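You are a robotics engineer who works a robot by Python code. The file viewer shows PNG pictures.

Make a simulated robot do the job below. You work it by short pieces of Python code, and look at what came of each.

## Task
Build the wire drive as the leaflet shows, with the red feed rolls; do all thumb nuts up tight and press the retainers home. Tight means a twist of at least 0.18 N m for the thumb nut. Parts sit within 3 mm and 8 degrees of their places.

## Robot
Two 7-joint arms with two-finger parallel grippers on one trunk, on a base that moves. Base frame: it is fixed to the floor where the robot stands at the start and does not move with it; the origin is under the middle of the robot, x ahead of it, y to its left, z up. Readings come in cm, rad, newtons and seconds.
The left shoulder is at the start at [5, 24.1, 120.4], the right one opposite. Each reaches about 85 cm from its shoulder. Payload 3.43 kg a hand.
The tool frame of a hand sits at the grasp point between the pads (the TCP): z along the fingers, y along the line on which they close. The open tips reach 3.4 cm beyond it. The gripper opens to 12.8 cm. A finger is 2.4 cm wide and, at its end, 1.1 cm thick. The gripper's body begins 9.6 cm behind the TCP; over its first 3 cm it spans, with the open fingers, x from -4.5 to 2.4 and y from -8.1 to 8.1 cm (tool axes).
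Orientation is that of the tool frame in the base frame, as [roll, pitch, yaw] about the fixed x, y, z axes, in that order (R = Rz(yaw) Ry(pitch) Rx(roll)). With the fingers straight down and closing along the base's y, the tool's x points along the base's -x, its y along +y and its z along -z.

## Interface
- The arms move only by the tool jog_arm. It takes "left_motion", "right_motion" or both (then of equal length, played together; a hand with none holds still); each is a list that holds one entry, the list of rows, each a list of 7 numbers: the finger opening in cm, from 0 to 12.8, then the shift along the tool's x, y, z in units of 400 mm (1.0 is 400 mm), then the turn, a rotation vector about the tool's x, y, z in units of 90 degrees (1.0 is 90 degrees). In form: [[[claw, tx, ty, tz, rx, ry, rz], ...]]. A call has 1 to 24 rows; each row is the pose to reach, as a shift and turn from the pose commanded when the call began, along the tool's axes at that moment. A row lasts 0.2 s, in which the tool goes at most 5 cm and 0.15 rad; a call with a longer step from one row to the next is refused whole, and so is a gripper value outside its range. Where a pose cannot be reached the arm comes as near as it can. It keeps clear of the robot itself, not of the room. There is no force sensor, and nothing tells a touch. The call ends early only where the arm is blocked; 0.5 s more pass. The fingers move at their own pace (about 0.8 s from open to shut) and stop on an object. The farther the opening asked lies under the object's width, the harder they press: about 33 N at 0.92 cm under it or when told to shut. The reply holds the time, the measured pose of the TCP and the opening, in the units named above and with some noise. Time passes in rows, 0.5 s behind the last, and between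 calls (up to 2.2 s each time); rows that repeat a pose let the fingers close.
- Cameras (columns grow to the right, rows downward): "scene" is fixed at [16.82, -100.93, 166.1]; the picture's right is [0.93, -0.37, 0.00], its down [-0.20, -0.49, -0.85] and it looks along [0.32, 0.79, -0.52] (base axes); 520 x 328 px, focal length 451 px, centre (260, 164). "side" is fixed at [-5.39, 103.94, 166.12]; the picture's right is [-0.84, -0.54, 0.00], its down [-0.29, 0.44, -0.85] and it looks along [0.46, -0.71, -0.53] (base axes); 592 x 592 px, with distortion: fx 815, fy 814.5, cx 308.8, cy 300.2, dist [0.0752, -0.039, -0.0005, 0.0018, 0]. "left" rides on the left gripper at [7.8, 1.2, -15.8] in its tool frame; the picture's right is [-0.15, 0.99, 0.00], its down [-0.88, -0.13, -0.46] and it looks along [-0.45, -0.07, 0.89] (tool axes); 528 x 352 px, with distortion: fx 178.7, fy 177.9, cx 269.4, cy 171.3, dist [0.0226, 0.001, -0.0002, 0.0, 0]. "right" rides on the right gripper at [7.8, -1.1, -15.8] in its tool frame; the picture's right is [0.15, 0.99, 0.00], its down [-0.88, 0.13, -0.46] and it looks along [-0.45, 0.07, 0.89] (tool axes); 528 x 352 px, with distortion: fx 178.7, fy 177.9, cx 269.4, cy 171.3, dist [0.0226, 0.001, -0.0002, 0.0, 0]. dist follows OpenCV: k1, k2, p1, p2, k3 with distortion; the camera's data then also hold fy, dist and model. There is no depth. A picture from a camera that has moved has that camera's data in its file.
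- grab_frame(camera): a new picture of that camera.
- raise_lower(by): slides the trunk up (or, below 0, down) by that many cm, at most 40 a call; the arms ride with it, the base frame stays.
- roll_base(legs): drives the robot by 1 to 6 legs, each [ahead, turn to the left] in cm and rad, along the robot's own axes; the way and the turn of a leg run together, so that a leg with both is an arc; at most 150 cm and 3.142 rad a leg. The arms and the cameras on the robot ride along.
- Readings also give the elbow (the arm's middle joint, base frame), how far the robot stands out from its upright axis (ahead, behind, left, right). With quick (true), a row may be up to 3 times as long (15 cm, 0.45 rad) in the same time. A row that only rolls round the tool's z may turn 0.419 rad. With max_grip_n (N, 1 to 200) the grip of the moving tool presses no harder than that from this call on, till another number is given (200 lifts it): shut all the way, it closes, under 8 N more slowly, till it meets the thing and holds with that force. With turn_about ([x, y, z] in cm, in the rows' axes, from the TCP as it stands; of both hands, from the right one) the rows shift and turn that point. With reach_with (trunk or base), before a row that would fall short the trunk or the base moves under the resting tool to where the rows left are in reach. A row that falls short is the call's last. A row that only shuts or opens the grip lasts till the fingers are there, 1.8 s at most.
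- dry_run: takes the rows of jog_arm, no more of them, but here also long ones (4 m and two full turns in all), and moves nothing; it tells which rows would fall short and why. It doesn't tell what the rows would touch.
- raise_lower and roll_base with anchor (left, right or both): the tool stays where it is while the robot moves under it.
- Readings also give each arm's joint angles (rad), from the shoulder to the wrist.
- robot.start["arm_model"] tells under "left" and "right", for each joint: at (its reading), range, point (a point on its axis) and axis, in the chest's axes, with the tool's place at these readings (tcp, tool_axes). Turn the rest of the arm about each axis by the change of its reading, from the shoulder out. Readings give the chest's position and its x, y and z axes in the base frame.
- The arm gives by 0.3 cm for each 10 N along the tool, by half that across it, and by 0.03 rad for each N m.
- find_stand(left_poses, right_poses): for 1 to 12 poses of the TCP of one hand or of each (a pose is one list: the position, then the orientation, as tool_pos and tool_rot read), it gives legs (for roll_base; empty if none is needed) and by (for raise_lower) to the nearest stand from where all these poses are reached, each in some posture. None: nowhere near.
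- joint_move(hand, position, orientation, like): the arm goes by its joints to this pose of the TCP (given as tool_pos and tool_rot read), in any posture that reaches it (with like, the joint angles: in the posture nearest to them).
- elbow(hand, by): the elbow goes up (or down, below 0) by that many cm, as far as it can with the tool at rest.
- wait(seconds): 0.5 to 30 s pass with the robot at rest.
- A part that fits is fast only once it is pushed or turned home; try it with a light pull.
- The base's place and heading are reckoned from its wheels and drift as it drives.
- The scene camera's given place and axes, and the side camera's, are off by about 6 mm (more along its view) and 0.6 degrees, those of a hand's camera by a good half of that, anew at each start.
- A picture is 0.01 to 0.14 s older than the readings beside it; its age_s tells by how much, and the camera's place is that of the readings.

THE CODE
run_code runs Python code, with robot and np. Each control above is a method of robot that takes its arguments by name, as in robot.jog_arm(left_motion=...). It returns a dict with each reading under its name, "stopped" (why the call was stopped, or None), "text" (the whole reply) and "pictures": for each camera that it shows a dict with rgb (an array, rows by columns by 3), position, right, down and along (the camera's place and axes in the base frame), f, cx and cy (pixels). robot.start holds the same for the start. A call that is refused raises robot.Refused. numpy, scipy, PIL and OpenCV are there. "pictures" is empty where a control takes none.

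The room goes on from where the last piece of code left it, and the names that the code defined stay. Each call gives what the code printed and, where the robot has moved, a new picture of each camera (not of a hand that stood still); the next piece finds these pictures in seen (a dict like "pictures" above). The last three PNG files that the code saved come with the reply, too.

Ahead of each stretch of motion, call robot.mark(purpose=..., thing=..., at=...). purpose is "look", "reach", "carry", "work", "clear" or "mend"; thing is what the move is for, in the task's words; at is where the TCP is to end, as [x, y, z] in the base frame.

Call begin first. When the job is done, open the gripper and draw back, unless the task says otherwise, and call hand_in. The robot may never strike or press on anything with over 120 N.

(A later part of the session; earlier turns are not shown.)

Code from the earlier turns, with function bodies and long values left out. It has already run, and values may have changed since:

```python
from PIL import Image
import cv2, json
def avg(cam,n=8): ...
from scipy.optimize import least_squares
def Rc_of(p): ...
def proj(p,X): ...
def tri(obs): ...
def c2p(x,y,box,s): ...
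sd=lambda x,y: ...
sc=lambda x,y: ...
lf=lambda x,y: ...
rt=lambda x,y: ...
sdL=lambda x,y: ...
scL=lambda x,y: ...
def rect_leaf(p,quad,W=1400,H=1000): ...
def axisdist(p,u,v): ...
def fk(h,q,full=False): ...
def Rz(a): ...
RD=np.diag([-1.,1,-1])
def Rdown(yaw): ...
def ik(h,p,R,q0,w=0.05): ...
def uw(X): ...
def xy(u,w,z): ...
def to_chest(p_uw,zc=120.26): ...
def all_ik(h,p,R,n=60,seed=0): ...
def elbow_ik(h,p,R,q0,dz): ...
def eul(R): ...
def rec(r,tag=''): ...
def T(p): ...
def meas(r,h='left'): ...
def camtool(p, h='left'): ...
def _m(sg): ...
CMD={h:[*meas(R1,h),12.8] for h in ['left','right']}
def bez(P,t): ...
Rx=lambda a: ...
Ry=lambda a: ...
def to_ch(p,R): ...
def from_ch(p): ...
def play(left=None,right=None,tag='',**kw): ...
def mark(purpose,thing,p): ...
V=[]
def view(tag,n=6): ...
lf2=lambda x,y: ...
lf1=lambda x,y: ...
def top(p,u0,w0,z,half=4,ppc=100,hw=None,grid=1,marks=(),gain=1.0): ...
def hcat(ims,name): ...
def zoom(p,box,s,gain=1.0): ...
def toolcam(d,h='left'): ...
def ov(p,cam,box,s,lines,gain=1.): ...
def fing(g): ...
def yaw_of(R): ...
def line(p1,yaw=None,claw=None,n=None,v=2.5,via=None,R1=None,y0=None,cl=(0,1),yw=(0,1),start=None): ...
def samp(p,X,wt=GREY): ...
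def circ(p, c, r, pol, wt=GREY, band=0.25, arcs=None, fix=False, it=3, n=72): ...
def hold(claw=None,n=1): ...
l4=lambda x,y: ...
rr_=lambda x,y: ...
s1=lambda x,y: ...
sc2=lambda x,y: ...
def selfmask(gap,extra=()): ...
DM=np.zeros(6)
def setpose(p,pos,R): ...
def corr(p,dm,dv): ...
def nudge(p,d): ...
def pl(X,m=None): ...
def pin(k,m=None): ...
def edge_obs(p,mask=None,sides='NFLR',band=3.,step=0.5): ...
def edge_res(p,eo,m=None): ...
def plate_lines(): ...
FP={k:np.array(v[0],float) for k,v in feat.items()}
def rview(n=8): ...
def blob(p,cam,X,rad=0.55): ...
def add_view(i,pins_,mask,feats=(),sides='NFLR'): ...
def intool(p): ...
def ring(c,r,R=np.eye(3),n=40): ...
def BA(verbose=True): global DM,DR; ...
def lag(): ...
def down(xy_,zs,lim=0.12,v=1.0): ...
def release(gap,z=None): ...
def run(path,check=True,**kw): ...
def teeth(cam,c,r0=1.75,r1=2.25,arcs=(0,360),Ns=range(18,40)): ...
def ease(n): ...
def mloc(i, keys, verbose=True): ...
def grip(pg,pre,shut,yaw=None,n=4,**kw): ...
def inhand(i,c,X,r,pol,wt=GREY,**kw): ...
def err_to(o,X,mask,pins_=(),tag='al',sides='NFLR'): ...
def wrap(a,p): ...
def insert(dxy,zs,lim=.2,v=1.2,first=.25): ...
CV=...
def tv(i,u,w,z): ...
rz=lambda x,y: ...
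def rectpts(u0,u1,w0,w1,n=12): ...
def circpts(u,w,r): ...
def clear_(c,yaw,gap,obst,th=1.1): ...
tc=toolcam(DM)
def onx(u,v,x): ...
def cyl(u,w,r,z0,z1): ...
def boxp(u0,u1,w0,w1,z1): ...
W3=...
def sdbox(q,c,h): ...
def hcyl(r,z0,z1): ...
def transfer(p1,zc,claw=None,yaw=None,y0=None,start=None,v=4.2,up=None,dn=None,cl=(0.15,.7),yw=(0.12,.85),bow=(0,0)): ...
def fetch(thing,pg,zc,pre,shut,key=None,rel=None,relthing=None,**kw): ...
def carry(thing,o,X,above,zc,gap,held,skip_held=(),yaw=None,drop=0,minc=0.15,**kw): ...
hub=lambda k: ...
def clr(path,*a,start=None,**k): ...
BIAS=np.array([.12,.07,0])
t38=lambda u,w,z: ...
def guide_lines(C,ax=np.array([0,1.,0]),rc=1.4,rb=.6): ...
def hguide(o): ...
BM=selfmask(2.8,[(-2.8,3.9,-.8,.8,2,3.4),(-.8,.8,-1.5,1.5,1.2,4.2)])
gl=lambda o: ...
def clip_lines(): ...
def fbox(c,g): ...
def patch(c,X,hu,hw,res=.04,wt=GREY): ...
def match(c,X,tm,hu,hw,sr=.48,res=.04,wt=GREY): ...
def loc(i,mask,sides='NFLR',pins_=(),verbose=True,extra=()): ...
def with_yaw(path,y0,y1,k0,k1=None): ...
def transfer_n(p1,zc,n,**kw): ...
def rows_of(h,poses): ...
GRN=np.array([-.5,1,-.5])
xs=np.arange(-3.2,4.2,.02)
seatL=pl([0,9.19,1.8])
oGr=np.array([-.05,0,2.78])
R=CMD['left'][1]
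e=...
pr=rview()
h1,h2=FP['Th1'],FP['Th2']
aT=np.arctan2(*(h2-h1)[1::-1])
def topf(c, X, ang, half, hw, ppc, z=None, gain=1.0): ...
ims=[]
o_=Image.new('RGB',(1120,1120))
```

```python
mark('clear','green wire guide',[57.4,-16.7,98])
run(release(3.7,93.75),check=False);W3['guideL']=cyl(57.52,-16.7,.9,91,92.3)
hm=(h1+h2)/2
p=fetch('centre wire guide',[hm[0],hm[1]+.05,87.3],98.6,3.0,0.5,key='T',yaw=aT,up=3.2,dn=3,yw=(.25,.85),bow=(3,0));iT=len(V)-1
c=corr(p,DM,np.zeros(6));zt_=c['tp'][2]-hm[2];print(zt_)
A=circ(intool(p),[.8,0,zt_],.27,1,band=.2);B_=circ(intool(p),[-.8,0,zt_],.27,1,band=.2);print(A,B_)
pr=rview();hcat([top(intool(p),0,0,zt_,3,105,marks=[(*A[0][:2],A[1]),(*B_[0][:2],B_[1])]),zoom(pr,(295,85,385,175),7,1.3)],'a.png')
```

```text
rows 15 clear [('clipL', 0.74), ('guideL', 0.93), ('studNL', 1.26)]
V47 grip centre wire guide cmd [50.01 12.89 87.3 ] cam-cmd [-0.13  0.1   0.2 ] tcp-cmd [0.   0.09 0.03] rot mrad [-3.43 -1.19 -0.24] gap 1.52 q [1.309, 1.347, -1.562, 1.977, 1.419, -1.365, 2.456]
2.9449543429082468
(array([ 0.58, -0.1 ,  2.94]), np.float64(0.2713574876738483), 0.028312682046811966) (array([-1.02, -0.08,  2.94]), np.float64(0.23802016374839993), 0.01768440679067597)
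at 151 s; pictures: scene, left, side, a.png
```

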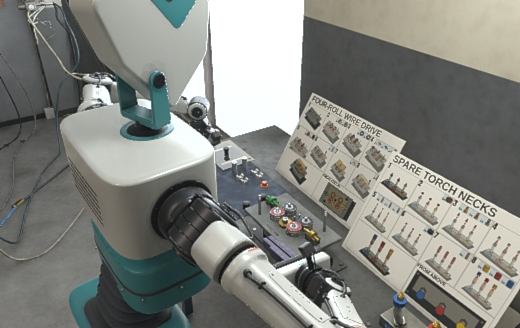

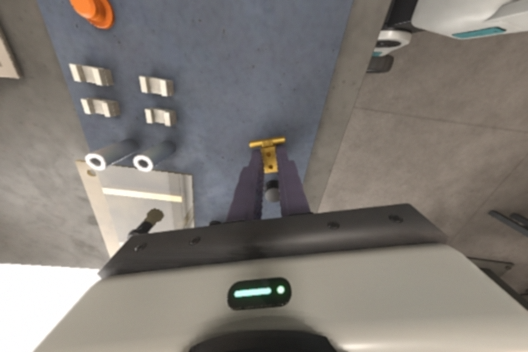

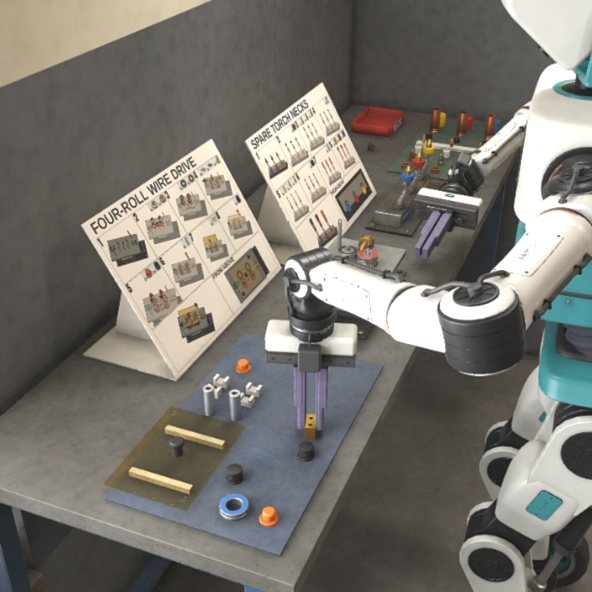

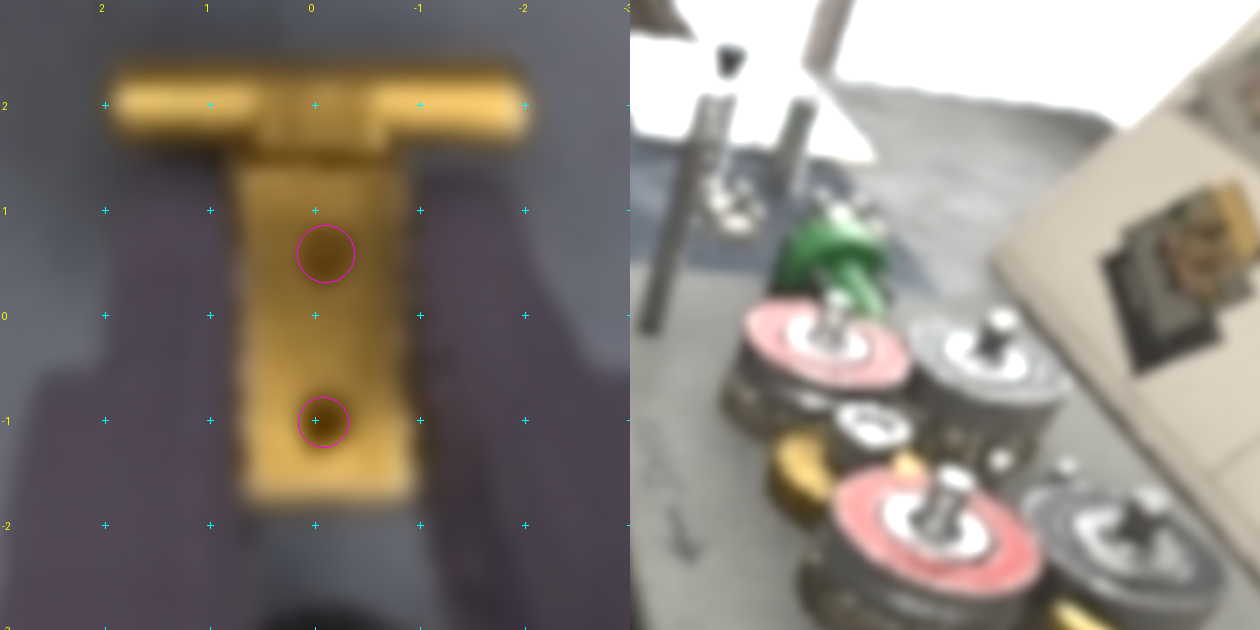

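```python
for i in (38,39): CV[i]=mloc(i,['Th1','Th2'],False)
for k in('sp1','sp2'):
    ob=[]
    for i in (9,11,38,39,42,4,5):
        cc,rr,e_=circ(CV[i],FP[k],.4,1)
        if e_<.04: ob.append((CV[i],proj(CV[i],cc)))
    X,res=tri(ob);print(k,FP[k],X,res);FP[k]=X
c=mloc(iT,['sp1','sp2']);zt_=c['tp'][2]-hm[2];print(zt_)
def Tin(i):
    A=circ(intool(V[i]),[.6,-.05,zt_],.27,1,band=.2);B_=circ(intool(V[i]),[-1,-.05,zt_],.27,1,band=.2);print('  holes',A[0],B_[0],round(A[2],3),round(B_[2],3));return (A[0]+B_[0])/2
oT=Tin(iT)+[0,0,2.42];dm_=(pin('d1')+pin('d2'))/2
def hT(q):
    q=q-oT;return np.minimum(sdbox(q,[0,0,-1.2],[1.55,.8,1.2]),sdbox(q,[1.95,0,-1.8],[.35,1.9,.35]))
tgt=dm_-RD@oT+[0,0,.5]
path=with_yaw(transfer_n(tgt-BIAS,101.3,24,up=5,dn=2.4,bow=(2,0)),aT,0,3,19);print(clr(path,1.52,hT))
assert clr(path,1.52,hT)[0][1]>.3
mark('carry','centre wire guide',tgt-[0,0,1.3]);run(path)
TMK=selfmask(1.6,[(-2,2.5,-2.1,2.1,2.8,5.3)])
p=view('hoverT');oT=Tin(-1)+[0,0,2.42];c=loc(len(V)-1,TMK,pins_=['studNL']);e=c['tp']+c['tR']@oT-dm_;print(e)
pr=rview();g=c['tp']+c['tR']@oT
bx=lambda g:[g+np.array([[a*1.54,b*.8,z] for a,b in((1,1),(1,-1),(-1,-1),(-1,1),(1,1))]) for z in(0,2.42)]
hcat([top(intool(p),0,0,zt_,3,105),ov(pr,pr,(320,105,390,175),9,bx(g),1.4)],'a.png')
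```

```text
sp1 [62.43 14.   87.13] [62.43 13.96 87.17] [array([-0.2,  0. ]), array([-0.1,  0.1]), array([-0. , -0.3]), array([-0.5,  0.2]), array([ 0.1, -0.2]), array([-0.1,  0.1]), array([ 0.1, -0.1])]
sp2 [66.72 14.39 87.25] [66.77 14.44 87.18] [array([-0.2, -0. ]), array([-0.2,  0. ]), array([ 0.1, -0.4]), array([-0.6,  0.3]), array([ 0.3, -0.2]), array([-0.1,  0.1]), array([ 0.2, -0.1])]
  mloc 47 [50.02 12.69 87.48] true-cmd [ 0.01 -0.2   0.18] rot [-3.48 -0.91 -0.82] ['sp1', 'sp2'] [-0.2 -0.   0.1 -0.1]
2.923296764210363
  holes [ 0.59 -0.1   2.92] [-1.01 -0.08  2.92] 0.029 0.015
[('d1', 0.5), ('d2', 0.5), ('rollFR', 1.06)]
V48 hoverT cmd [ 59.2  -25.88  96.7 ] cam-cmd [0.04 0.05 0.12] tcp-cmd [ 0.01 -0.    0.09] rot mrad [ 0.29 -3.28  1.95] gap 1.52 q [1.531, 0.162, -1.496, 1.496, 1.524, -1.634, 1.271]
  holes [ 0.59 -0.06  2.92] [-1.04 -0.04  2.92] 0.012 0.027
  loc 48 tool [ 59.3  -25.86  96.73] true-cmd [0.09 0.02 0.03] rot [ 0.56 -2.28  1.79] n 117 rms 0.26 pts [(-0.4, 0.2), (-0.1, -0.0), (0.0, 0.0)]
[-0.   -0.01  0.53]
at 157 s; pictures: scene, left, side, a.png
```

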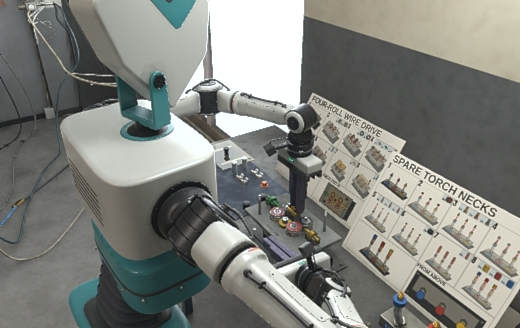

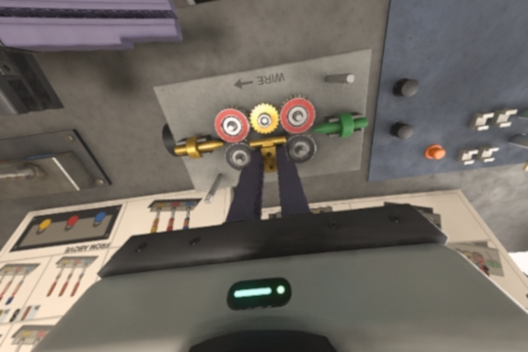

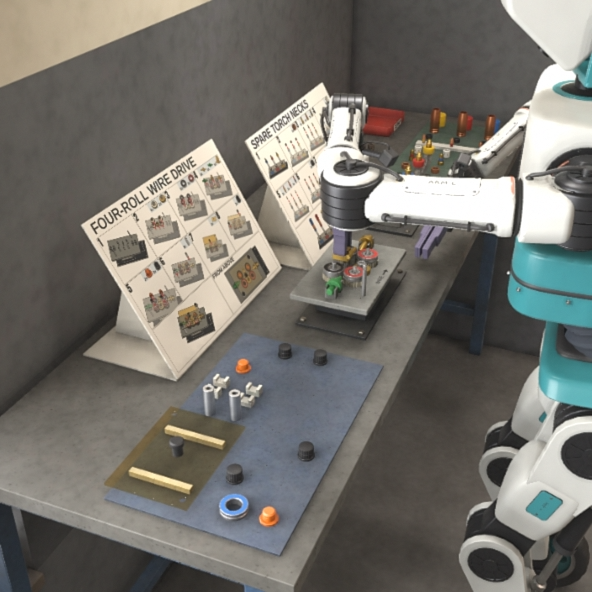

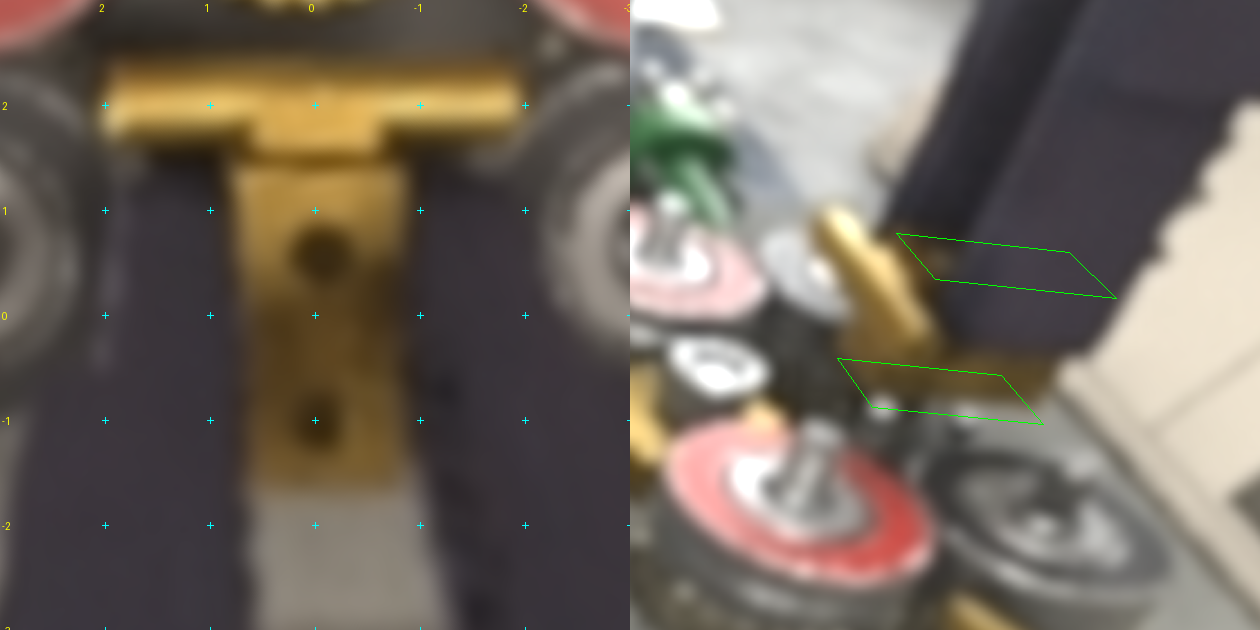

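```python
ok=insert([0,0.01],[95.7,95.15],first=.15,v=.6,lim=.17)
p=view('Tdown');o2=Tin(-1)+[0,0,2.42];c=loc(len(V)-1,TMK,pins_=['studNL']);g=c['tp']+c['tR']@o2;print(g-dm_)
pr=rview();hcat([top(intool(p),0,0,zt_,3,105),ov(pr,pr,(320,105,390,175),9,bx(g)[1:],1.4)],'a.png')
```

```text
cmd [ 59.2  -25.87  95.7 ] cam-cmd [ 0.11 -0.02  0.36] tcp-cmd [0.02 0.11 0.28] rot [-1.78 -3.49  1.94] gap 1.52
contact at 95.7
V49 Tdown cmd [ 59.2  -25.87  95.7 ] cam-cmd [ 0.11 -0.02  0.36] tcp-cmd [0.02 0.11 0.28] rot mrad [-1.78 -3.49  1.94] gap 1.52 q [1.518, 0.166, -1.503, 1.496, 1.511, -1.623, 1.267]
  holes [ 0.59 -0.06  2.92] [-1.03 -0.04  2.92] 0.014 0.029
  loc 49 tool [ 59.29 -25.77  96.08] true-cmd [0.09 0.1  0.38] rot [-1.08 -2.44  1.81] n 116 rms 0.27 pts [(-0.4, 0.1), (-0.1, -0.0), (0.1, 0.1)]
[-0.01  0.08 -0.12]
at 157 s; pictures: scene, left, side, a.png
```

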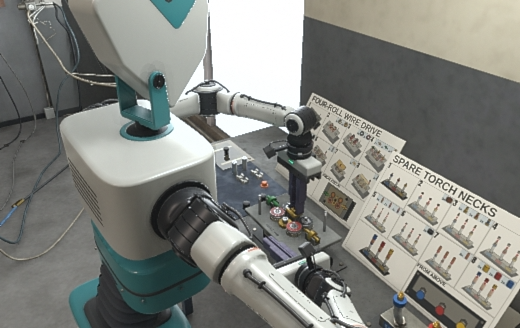

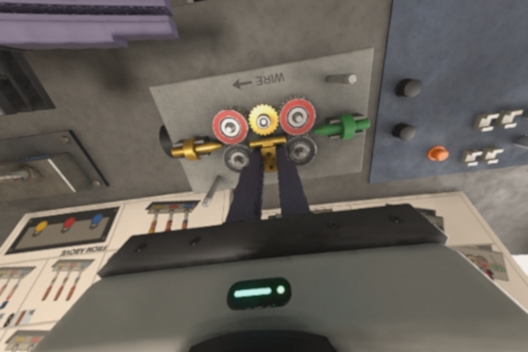

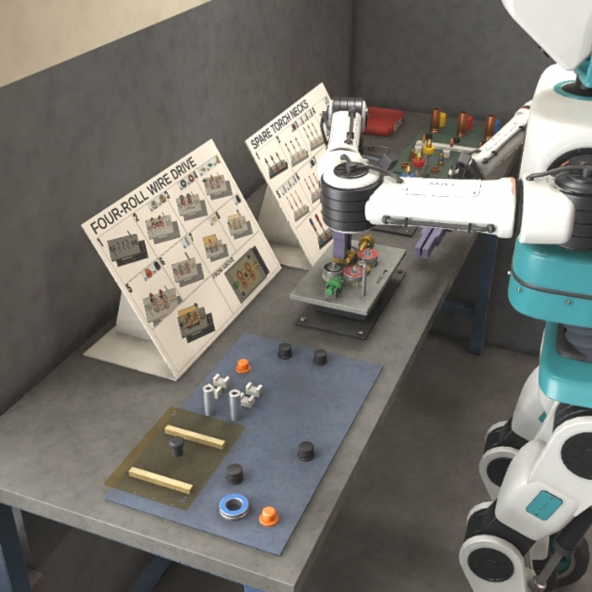

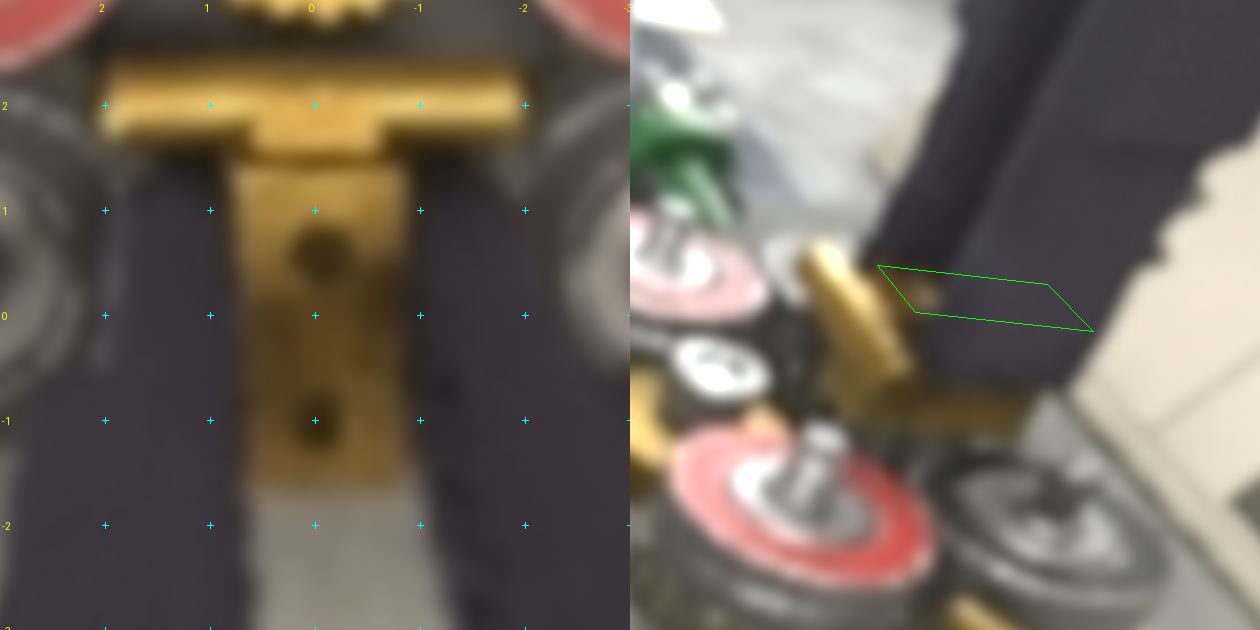

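```python
mark('mend','centre wire guide',[59.2,-25.97,95.7])
R=CMD['left'][1]
r=play(left=[(np.array(q),R,.5) for q in ([59.2,-25.89,96.15],[59.2,-25.97,96.2],[59.2,-25.97,96.05],[59.2,-25.97,95.85],[59.2,-25.97,95.75])]);d=lag()
p=view('Tdown2');o2=Tin(-1)+[0,0,2.42];c=loc(len(V)-1,TMK,pins_=['studNL']);g=c['tp']+c['tR']@o2;print(g-dm_)
```

```text
cmd [ 59.2  -25.97  95.75] cam-cmd [ 0.07 -0.05  0.07] tcp-cmd [ 0.13 -0.03  0.14] rot [-1.34 -4.79  2.75] gap 1.52
V50 Tdown2 cmd [ 59.2  -25.97  95.75] cam-cmd [ 0.07 -0.05  0.07] tcp-cmd [ 0.13 -0.03  0.14] rot mrad [-1.34 -4.79  2.75] gap 1.52 q [1.515, 0.161, -1.504, 1.492, 1.506, -1.621, 1.269]
  holes [ 0.6  -0.06  2.92] [-1.02 -0.04  2.92] 0.015 0.029
  loc 50 tool [ 59.35 -25.94  95.79] true-cmd [0.15 0.03 0.04] rot [-0.53 -3.69  2.68] n 117 rms 0.3 pts [(-0.6, 0.2), (-0.1, 0.0), (0.0, -0.0)]
[ 0.05 -0.09 -0.4 ]
at 159 s; pictures: scene, side
```

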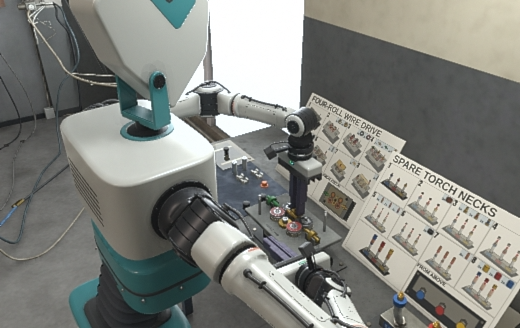

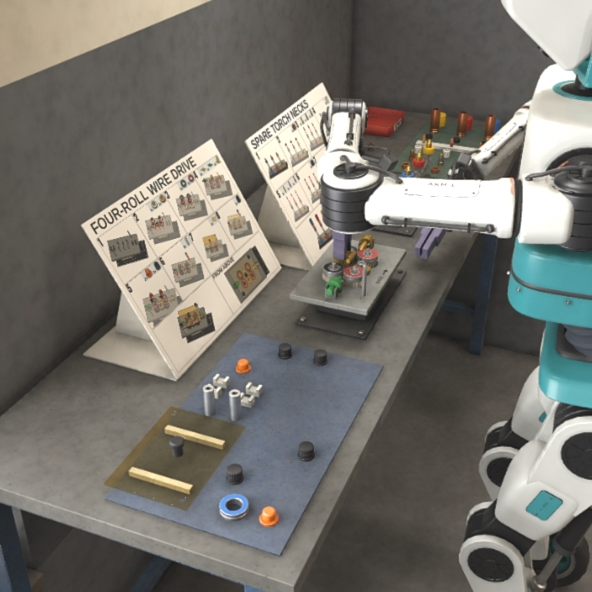

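```python
mark('carry','centre wire guide',[59.2,-25.96,95.08])
ok=down([59.2,-25.96],[95.08],v=.5,lim=.2)
if ok:
    mark('clear','centre wire guide',[59.2,-25.96,95.08])
    run(release(2.5),check=False)
p=view('Trel');c=loc(len(V)-1,selfmask(2.5),pins_=['studNL'])
for z in(91.55,92.2): print(z,circ(c,[58.75,-25.92,z],.27,1,band=.25),circ(c,[60.35,-25.92,z],.27,1,band=.25))
pr=rview();hcat([top(c,59.3,-25.9,91.55,3,105),ov(pr,pr,(320,105,390,175),9,bx(np.r_[dm_[:2],89.13])[1:]+[[[57.56,-24,90.95],[57.56,-27.8,90.95]]],1.4)],'a.png')
```

```text
cmd [ 59.2  -25.96  95.08] cam-cmd [ 0.03 -0.03  0.05] tcp-cmd [-0.    0.03 -0.05] rot [-2.77 -2.78  2.74] gap 1.52
V51 Trel cmd [ 59.2  -25.96  95.08] cam-cmd [ 0.03 -0.04  0.05] tcp-cmd [-0.    0.01 -0.05] rot mrad [-2.32 -3.2   2.55] gap 2.52 q [1.503, 0.161, -1.511, 1.491, 1.496, -1.613, 1.269]
  loc 51 tool [ 59.37 -25.89  95.1 ] true-cmd [0.17 0.07 0.02] rot [-0.61 -2.88  2.81] n 117 rms 0.31 pts [(-0.7, -0.0), (-0.1, 0.0), (-0.0, -0.0)]
91.55 (array([ 58.78, -25.88,  91.55]), np.float64(0.2726323207622122), 0.000580779818494429) (array([ 60.39, -25.87,  91.55]), np.float64(0.25722727581923305), 0.015703904607071585)
92.2 (array([ 58.54, -25.85,  92.2 ]), np.float64(0.2627247776523862), 0.003948167679485229) (array([ 60.09, -25.83,  92.2 ]), np.float64(0.24813347440263636), 0.016911351074857348)
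at 160 s; pictures: scene, left, side, a.png
```

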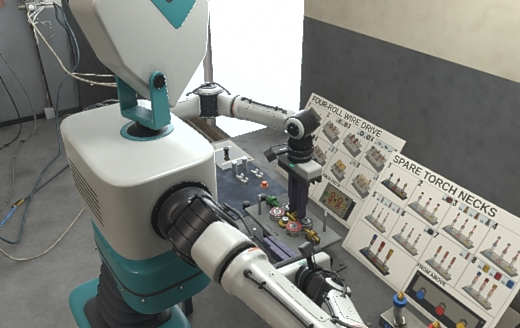

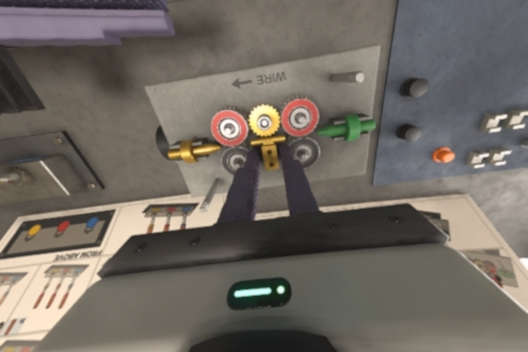

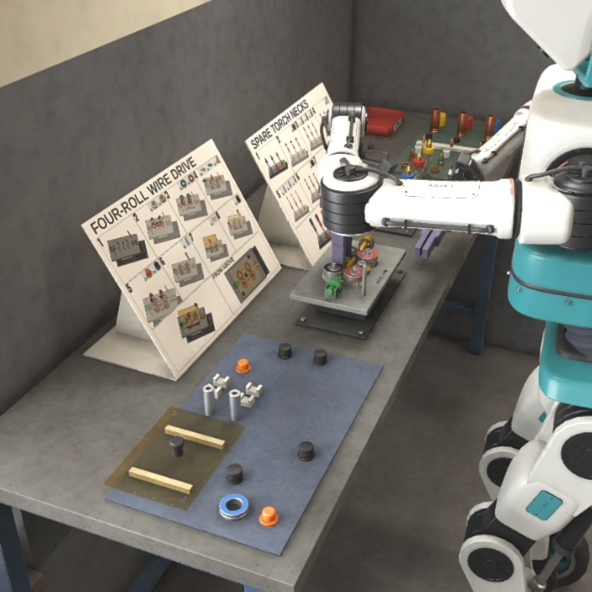

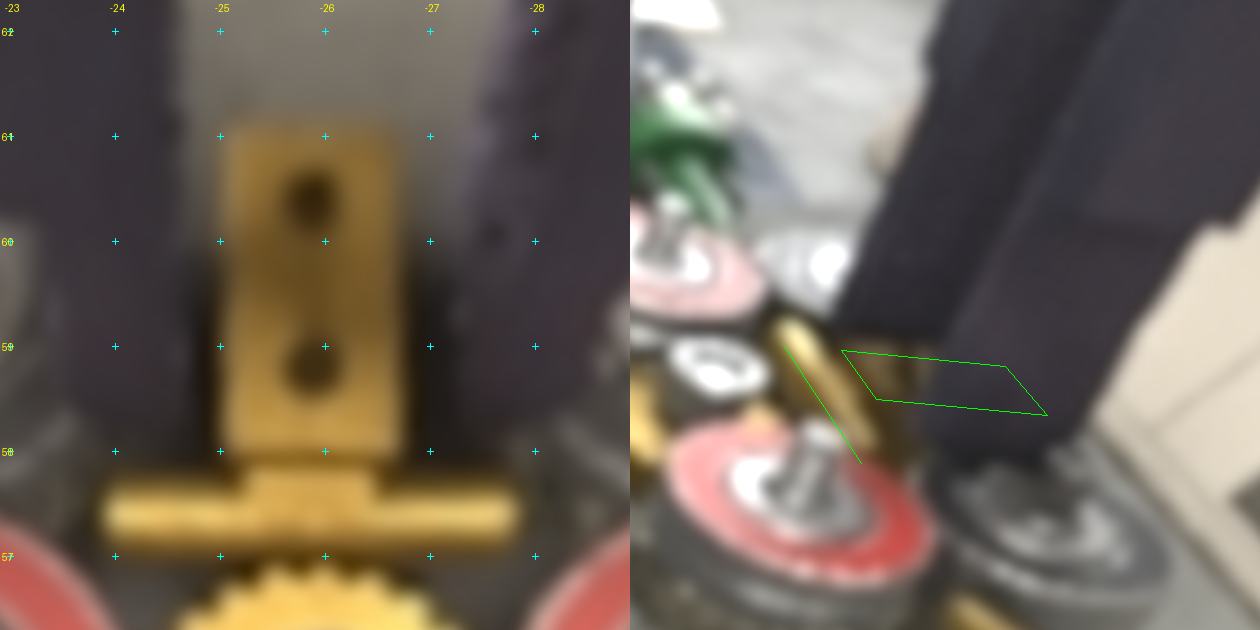

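```python
W3['Tp']=np.concatenate([boxp(57.9,61.05,-26.7,-25.1,91.7),boxp(57.2,57.9,-27.8,-24,91.4)])
for i in (29,): CV[i]=corr(V[i],DM,np.r_[.1,.07,0,0,0,0])
CV[47]=mloc(47,['sp1','sp2'],False);CV[16]=mloc(16,['gearB','gearA','Th1','Th2','red2'],False)
def tiles(items,name,half=22,s=9,cols=3,gain=1.3,lines=None):
    ims=[]
    for i,X in items:
        q=proj(CV[i],X);ims.append(ov(V[i],CV[i],(int(q[0])-half,int(q[1])-half,int(q[0])+half,int(q[1])+half),s,lines(X) if lines else [],gain))
    n=2*half*s;o_=Image.new('RGB',(n*cols,n*((len(ims)+cols-1)//cols)));[o_.paste(im,(n*(k%cols),n*(k//cols))) for k,im in enumerate(ims)];o_.save(name)
r1=np.array([66.85,2.05,83]);r2=np.array([48.65,31.3,83])
rl=lambda X:[ring([X[0],X[1],82.15],1.25),ring([X[0],X[1],82.5],1.25),ring([X[0],X[1],83.8],.8)]
tiles([(9,r1),(11,r1),(26,r1),(38,r1),(29,r1),(47,r1),(2,r2),(3,r2),(35,r2)],'a.png',lines=rl,gain=1.)
n1=np.array([62.05,-4.5,83]);n2=np.array([55.6,-5.0,83]);n3=np.array([48.75,17.9,83]);n4=np.array([56.25,26.2,83])
nl=lambda X:[ring([X[0],X[1],82.15],1.15),ring([X[0],X[1],84.2],1.0)]
tiles([(9,n1),(29,n1),(26,n1),(9,n2),(15,n2),(26,n2),(2,n3),(35,n3),(42,n3),(2,n4),(35,n4),(9,n4)],'b.png',lines=nl,gain=1.7,cols=4,half=20,s=8)
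```

```text
at 160 s; pictures: a.png, b.png
```

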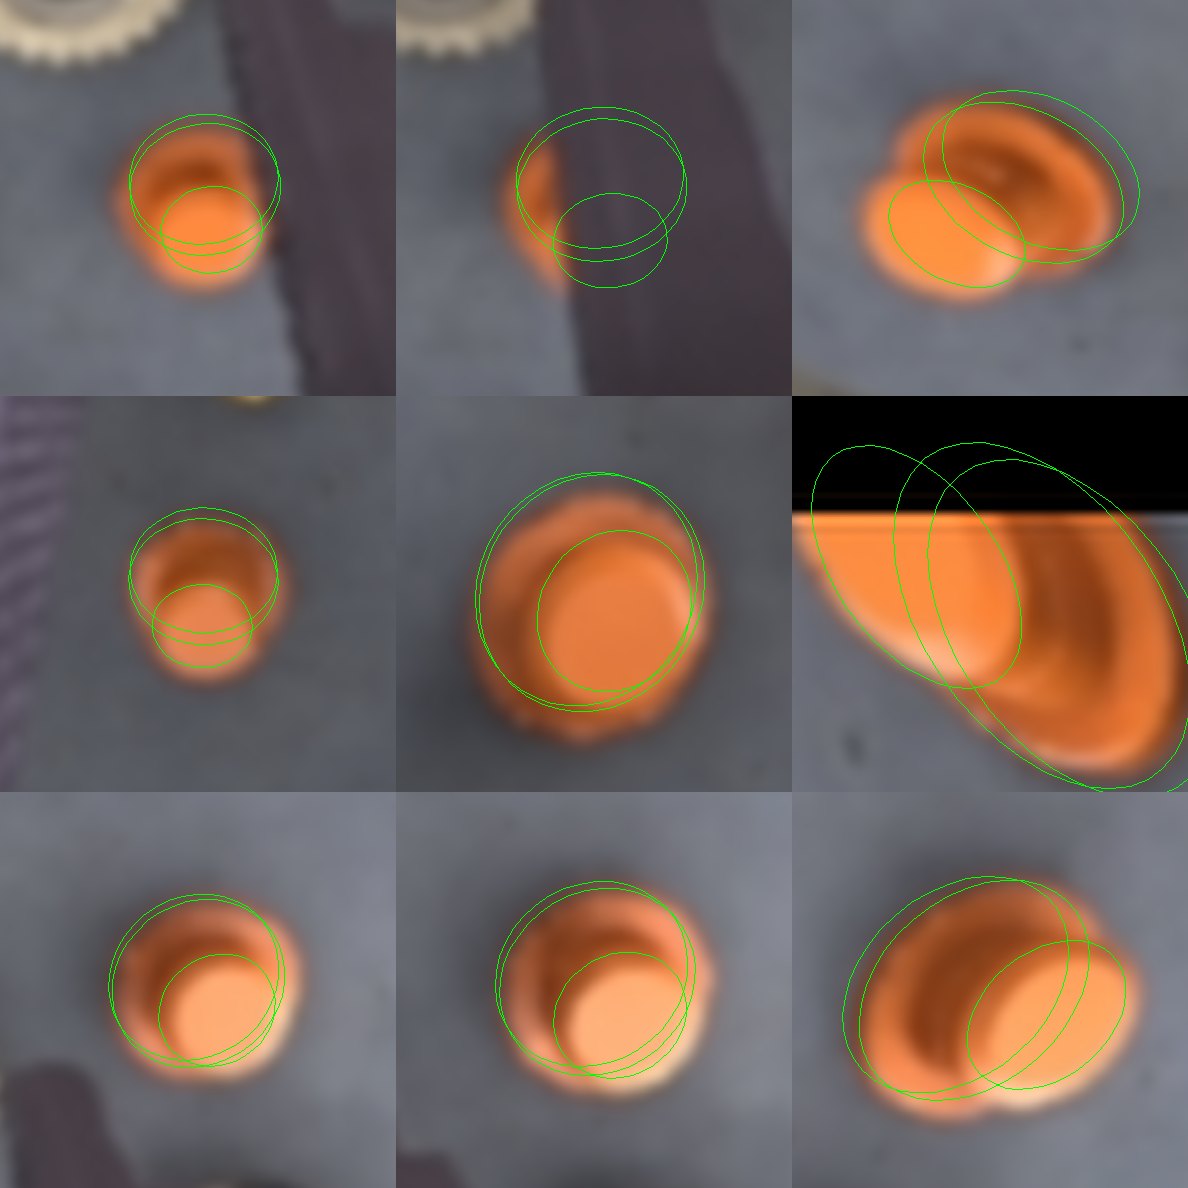

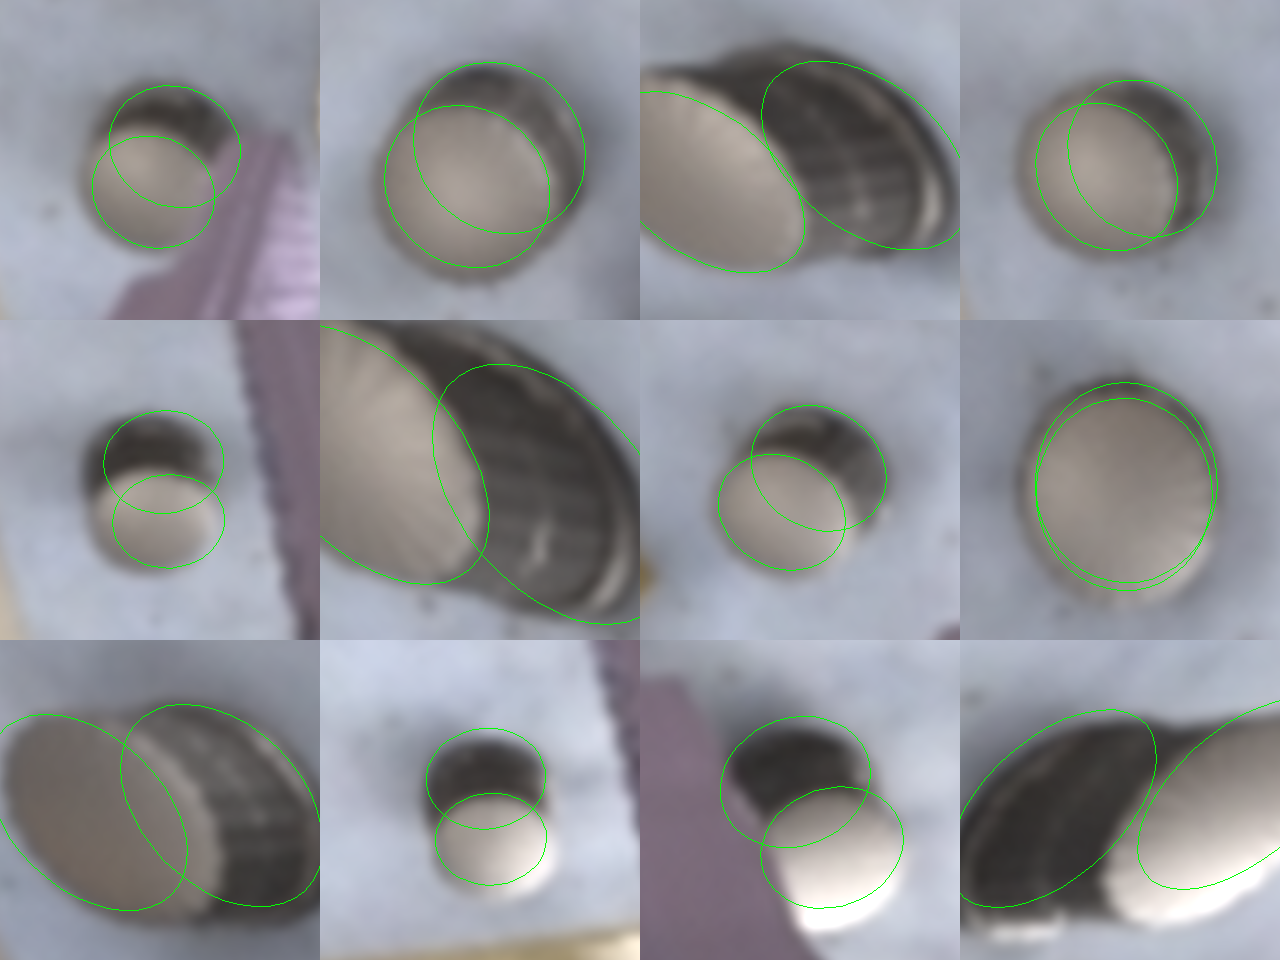

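```python
from scipy.spatial import ConvexHull
ZM=82.2
def sil_sd(cam,parts,xx,yy):
    out=None;Pp=np.stack([xx,yy],-1)
    for pts in parts:
        H=ConvexHull(proj(cam,pts));d=(Pp@H.equations[:,:2].T+H.equations[:,2]).max(-1);out=d if out is None else np.minimum(out,d)
    return out
def capparts(u,w,rf,rb,zt,z0=ZM,tf=.3,dome=0.):
    return [np.r_[ring([u,w,z0+.05],rf,n=36),ring([u,w,z0+tf],rf,n=36)],np.r_[ring([u,w,z0],rb,n=36),ring([u,w,zt-.08],rb,n=36),ring([u,w,zt],rb-.08,n=36),[[u,w,zt+dome]]]]
def chroma(p,kind):
    f=p['rgbf'];return (f[...,0]-f[...,2]) if kind=='o' else (f[...,0]-f[...,2])/(f.sum(-1)+30)
def silfit(objs,shape0,kind,free=(0,1,2),show=None):
    # objs: {name:((u,w),[views])}
    names=list(objs);data=[]
    for k in names:
        for i in objs[k][1]:
            cam=CV[i];q=proj(cam,np.concatenate(capparts(*objs[k][0],*shape0)));a=np.maximum(np.floor(q.min(0))-7,0).astype(int);b=np.minimum(np.ceil(q.max(0))+7,[527,351]).astype(int)
            yy,xx=np.mgrid[a[1]:b[1],a[0]:b[0]];m=selfmask(V[i]['r']['left_finger_gap'])[yy,xx]==0;data.append((k,cam,xx,yy,chroma(V[i],kind)[yy,xx],m))
    x=np.r_[shape0,np.ravel([objs[k][0] for k in names])]
    for it in range(3):
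        Y=[]
        for k,cam,xx,yy,ch,m in data:
            j=names.index(k);sd_=sil_sd(cam,capparts(*x[3+2*j:5+2*j],*x[:3]),xx,yy);fg=np.percentile(ch[(sd_<-1.5)&(sd_>-4)&m],40);bg=np.median(ch[(sd_>2)&m]);Y.append(np.clip((ch-bg)/(fg-bg),0,1))
        def f(x):
            o=[]
            for (k,cam,xx,yy,ch,m),y in zip(data,Y):
                j=names.index(k);sd_=sil_sd(cam,capparts(*x[3+2*j:5+2*j],*x[:3]),xx,yy);o.append((1/(1+np.exp(np.clip(sd_/.65,-30,30)))-y)[m])
            return np.r_[np.concatenate(o),[(x[j]-shape0[j])*(1 if j in free else 300) for j in range(3)]]
        so=least_squares(f,x,diff_step=1e-5,x_scale=.1);x=so.x
    print('shape',x[:3],{k:x[3+2*j:5+2*j] for j,k in enumerate(names)},np.std(so.fun).round(3));return x[:3],{k:x[3+2*j:5+2*j] for j,k in enumerate(names)}
RS,RP=silfit({'r1':((67.0,2.0),[9,26,38,33,34,8]),'r2':((48.8,31.45),[1,2,3,35,26])},[1.25,.85,83.9],'o')
NS,NP=silfit({'n1':((62.05,-4.55),[9,11,26,29,34,8]),'n2':((55.55,-5.2),[9,11,15,26,34,8]),'n3':((48.8,17.85),[2,3,35,42,26,32]),'n4':((56.45,26.25),[2,1,9,20,32])},[1.2,1.05,84.2],'n')
tiles([(9,np.r_[RP['r1'],83]),(26,np.r_[RP['r1'],83]),(38,np.r_[RP['r1'],83]),(35,np.r_[RP['r2'],83]),(9,np.r_[NP['n1'],83]),(15,np.r_[NP['n2'],83]),(42,np.r_[NP['n3'],83]),(2,np.r_[NP['n4'],83])],'a.png',cols=4,half=20,s=8,gain=1.3,
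  lines=lambda X:[ring([X[0],X[1],82.5],(RS if abs(X[1]-2)<1 or X[1]>30 else NS)[0]),ring([X[0],X[1],(RS if abs(X[1]-2)<1 or X[1]>30 else NS)[2]-.05],(RS if abs(X[1]-2)<1 or X[1]>30 else NS)[1])])
```

```text
shape [ 1.3   0.96 83.78] {'r1': array([66.99,  1.92]), 'r2': array([48.74, 31.43])} 0.06
shape [ 1.24  1.12 84.18] {'n1': array([62.05, -4.66]), 'n2': array([55.6 , -5.25]), 'n3': array([48.84, 17.81]), 'n4': array([56.53, 26.18])} 0.106
at 160 s; pictures: a.png
```

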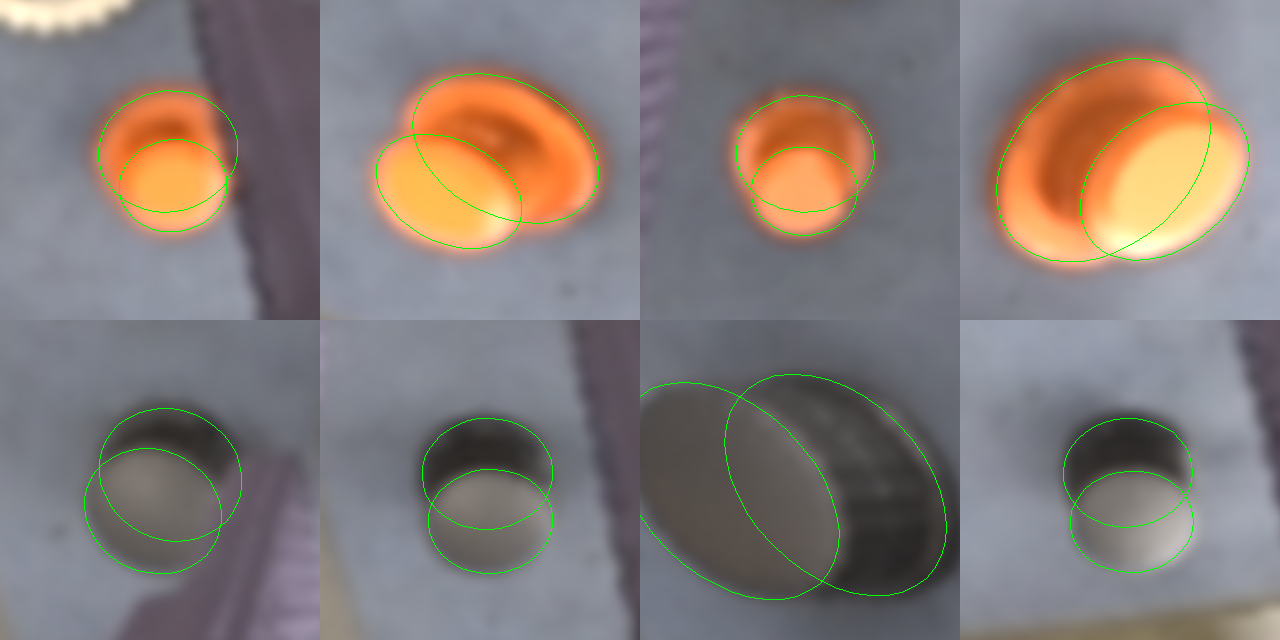

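```python
for k,nm in(('r1','ret1'),('r2','ret2')): W3[nm]=cyl(*RP[k],1.3,82.2,83.8)
for k in NP: W3['nut'+k[1]]=cyl(*NP[k],1.24,82.2,84.2)
W3['cradles']=np.concatenate([boxp(61.2,63.7,6.3,11,83.9),boxp(67.1,69.7,6.3,11,83.9)])
def capfit(i,shape,ztop,kind,x0=(0,0)):
    # outline of a cap in the tool frame (z along the fingers)
    rf,rb,zt=shape;h=zt-ZM;cam=toolcam(DM);gap=V[i]['r']['left_finger_gap']
    def parts(x): return [P*[1,1,-1]+[0,0,ztop+zt] for P in capparts(x[0],x[1],rf,rb,zt)]
    q=proj(cam,np.concatenate(parts(x0)));a=np.floor(q.min(0)).astype(int)-7;b=np.ceil(q.max(0)).astype(int)+7;yy,xx=np.mgrid[a[1]:b[1],a[0]:b[0]]
    m=cv2.dilate(1-selfmask(gap),np.ones((3,3),np.uint8))[yy,xx]>0;ch=chroma(V[i],kind)[yy,xx];x=np.array(x0,float)
    for it in range(3):
        sd_=sil_sd(cam,parts(x),xx,yy);fg=np.percentile(ch[(sd_<-1.5)&(sd_>-4)&m],40);bg=np.median(ch[(sd_>2)&m]);y=np.clip((ch-bg)/(fg-bg),0,1)
        so=least_squares(lambda x:np.r_[(1/(1+np.exp(np.clip(sil_sd(cam,parts(x),xx,yy)/.65,-30,30)))-y)[m],(x[1]+.02)/.03],x+1e-3,diff_step=1e-2,x_scale=.1);x=so.x
    return np.array([x[0],x[1],ztop])
def capl(o,shape): return [ring(o+[0,0,.05],shape[1]),ring(o+[0,0,shape[2]-ZM-.3],shape[0])]
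p=fetch('retainer',[RP['r1'][0],RP['r1'][1]+.03,86.15],99.3,3.2,0.6,key='ret1',yaw=0,up=2,dn=3);iR=len(V)-1
c=mloc(iR,['sp1','sp2']);oe=c['tR'].T@(np.r_[RP['r1'],RS[2]]-c['tp']);o=capfit(iR,RS,oe[2],'o');print(oe,o)
pr=rview();hcat([ov(p,tc,(240,125,300,185),10.5,capl(o,RS)),zoom(pr,(310,100,400,190),7,1.3)],'a.png')
```

```text
rows 15 clear [('rollFL', 0.54), ('rollFR', 0.54), ('Tp', 0.63)]
V52 grip retainer cmd [66.99  1.95 86.15] cam-cmd [-0.02  0.04 -0.06] tcp-cmd [-0.05  0.06 -0.13] rot mrad [-3.28  0.59 -1.66] gap 2.38 q [1.332, 0.691, -1.511, 1.328, 1.417, -1.435, 0.581]
  mloc 52 [67.    2.01 86.1 ] true-cmd [ 0.01  0.06 -0.05] rot [-3.25  0.71 -1.9 ] ['sp1', 'sp2'] [ 0.   0.1 -0.  -0. ]
[ 0.01 -0.08  2.31] [-0.07 -0.03  2.31]
at 164 s; pictures: scene, left, side, a.png
```

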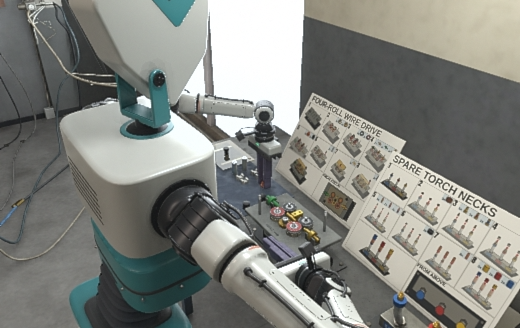

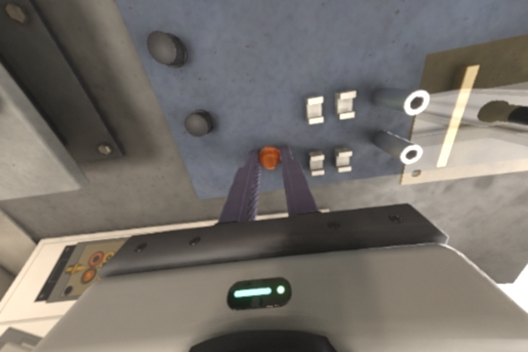

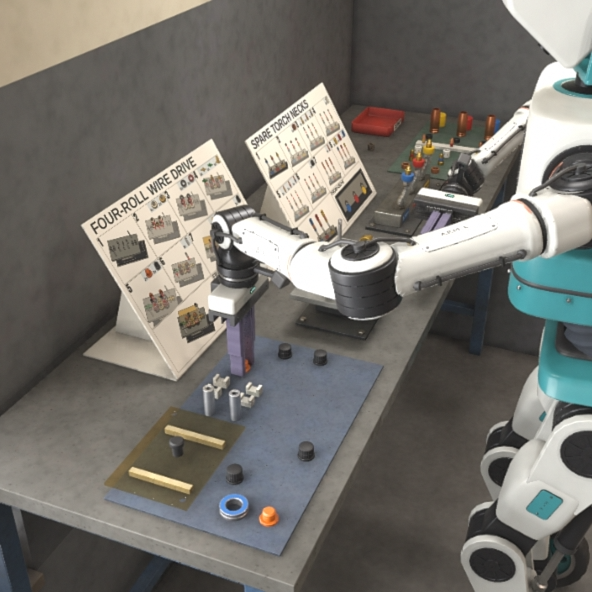

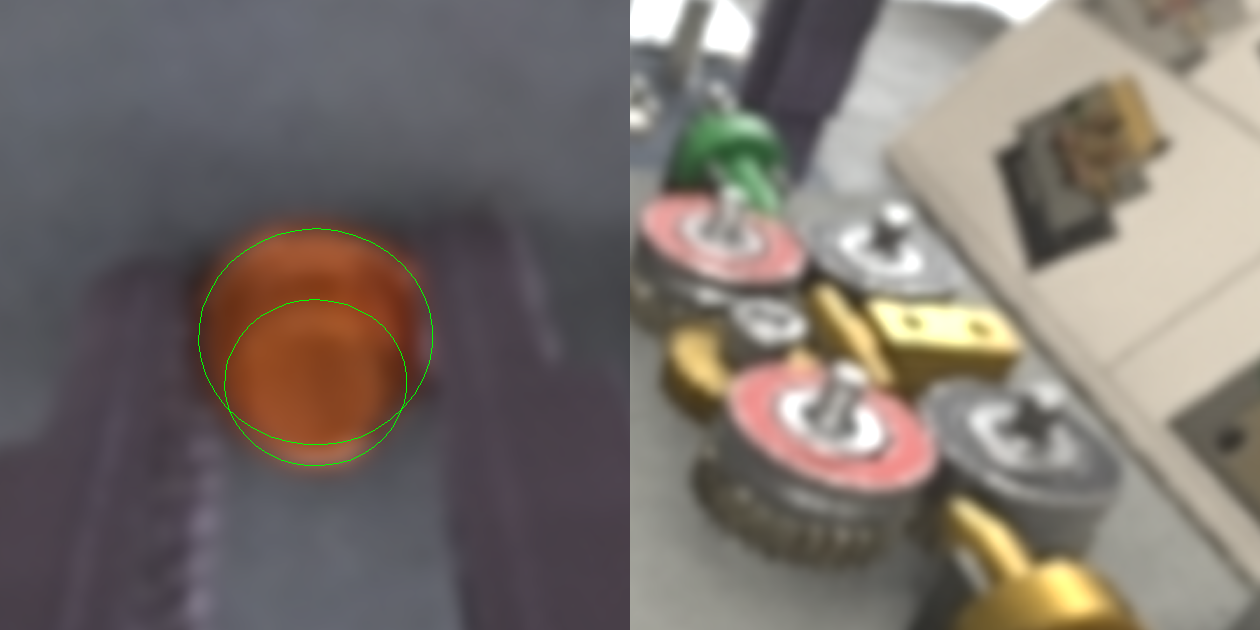

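```python
mark('mend','retainer',[67.0,1.9,86.45])
pg=np.array([67.0,1.9,86.45]);run(release(3.0)+[(pg,RD,3.0),(pg,RD,0.6)],check=False)
p=view('gripRet');iR=len(V)-1
c=mloc(iR,['sp1','sp2']);oe=c['tR'].T@(np.r_[RP['r1'],RS[2]]-c['tp']);o=capfit(iR,RS,oe[2],'o');print(oe,o)
sdv=T(avg('side',8));hcat([ov(p,tc,(240,125,300,185),10.5,capl(o,RS)),zoom(sdv,(250,498,290,538),15)],'a.png')
```

```text
V53 gripRet cmd [67.    1.9  86.45] cam-cmd [-0.01  0.05 -0.02] tcp-cmd [-0.09  0.2   0.11] rot mrad [-2.74  1.18  0.05] gap 1.67 q [1.337, 0.693, -1.508, 1.335, 1.419, -1.442, 0.585]
  mloc 53 [66.99  1.94 86.45] true-cmd [-0.01  0.04 -0.  ] rot [-2.7   1.44 -0.36] ['sp1', 'sp2'] [ 0.2 -0.  -0.2  0. ]
[-0.01 -0.02  2.66] [-0.1  -0.02  2.66]
at 166 s; pictures: scene, left, side, a.png
```

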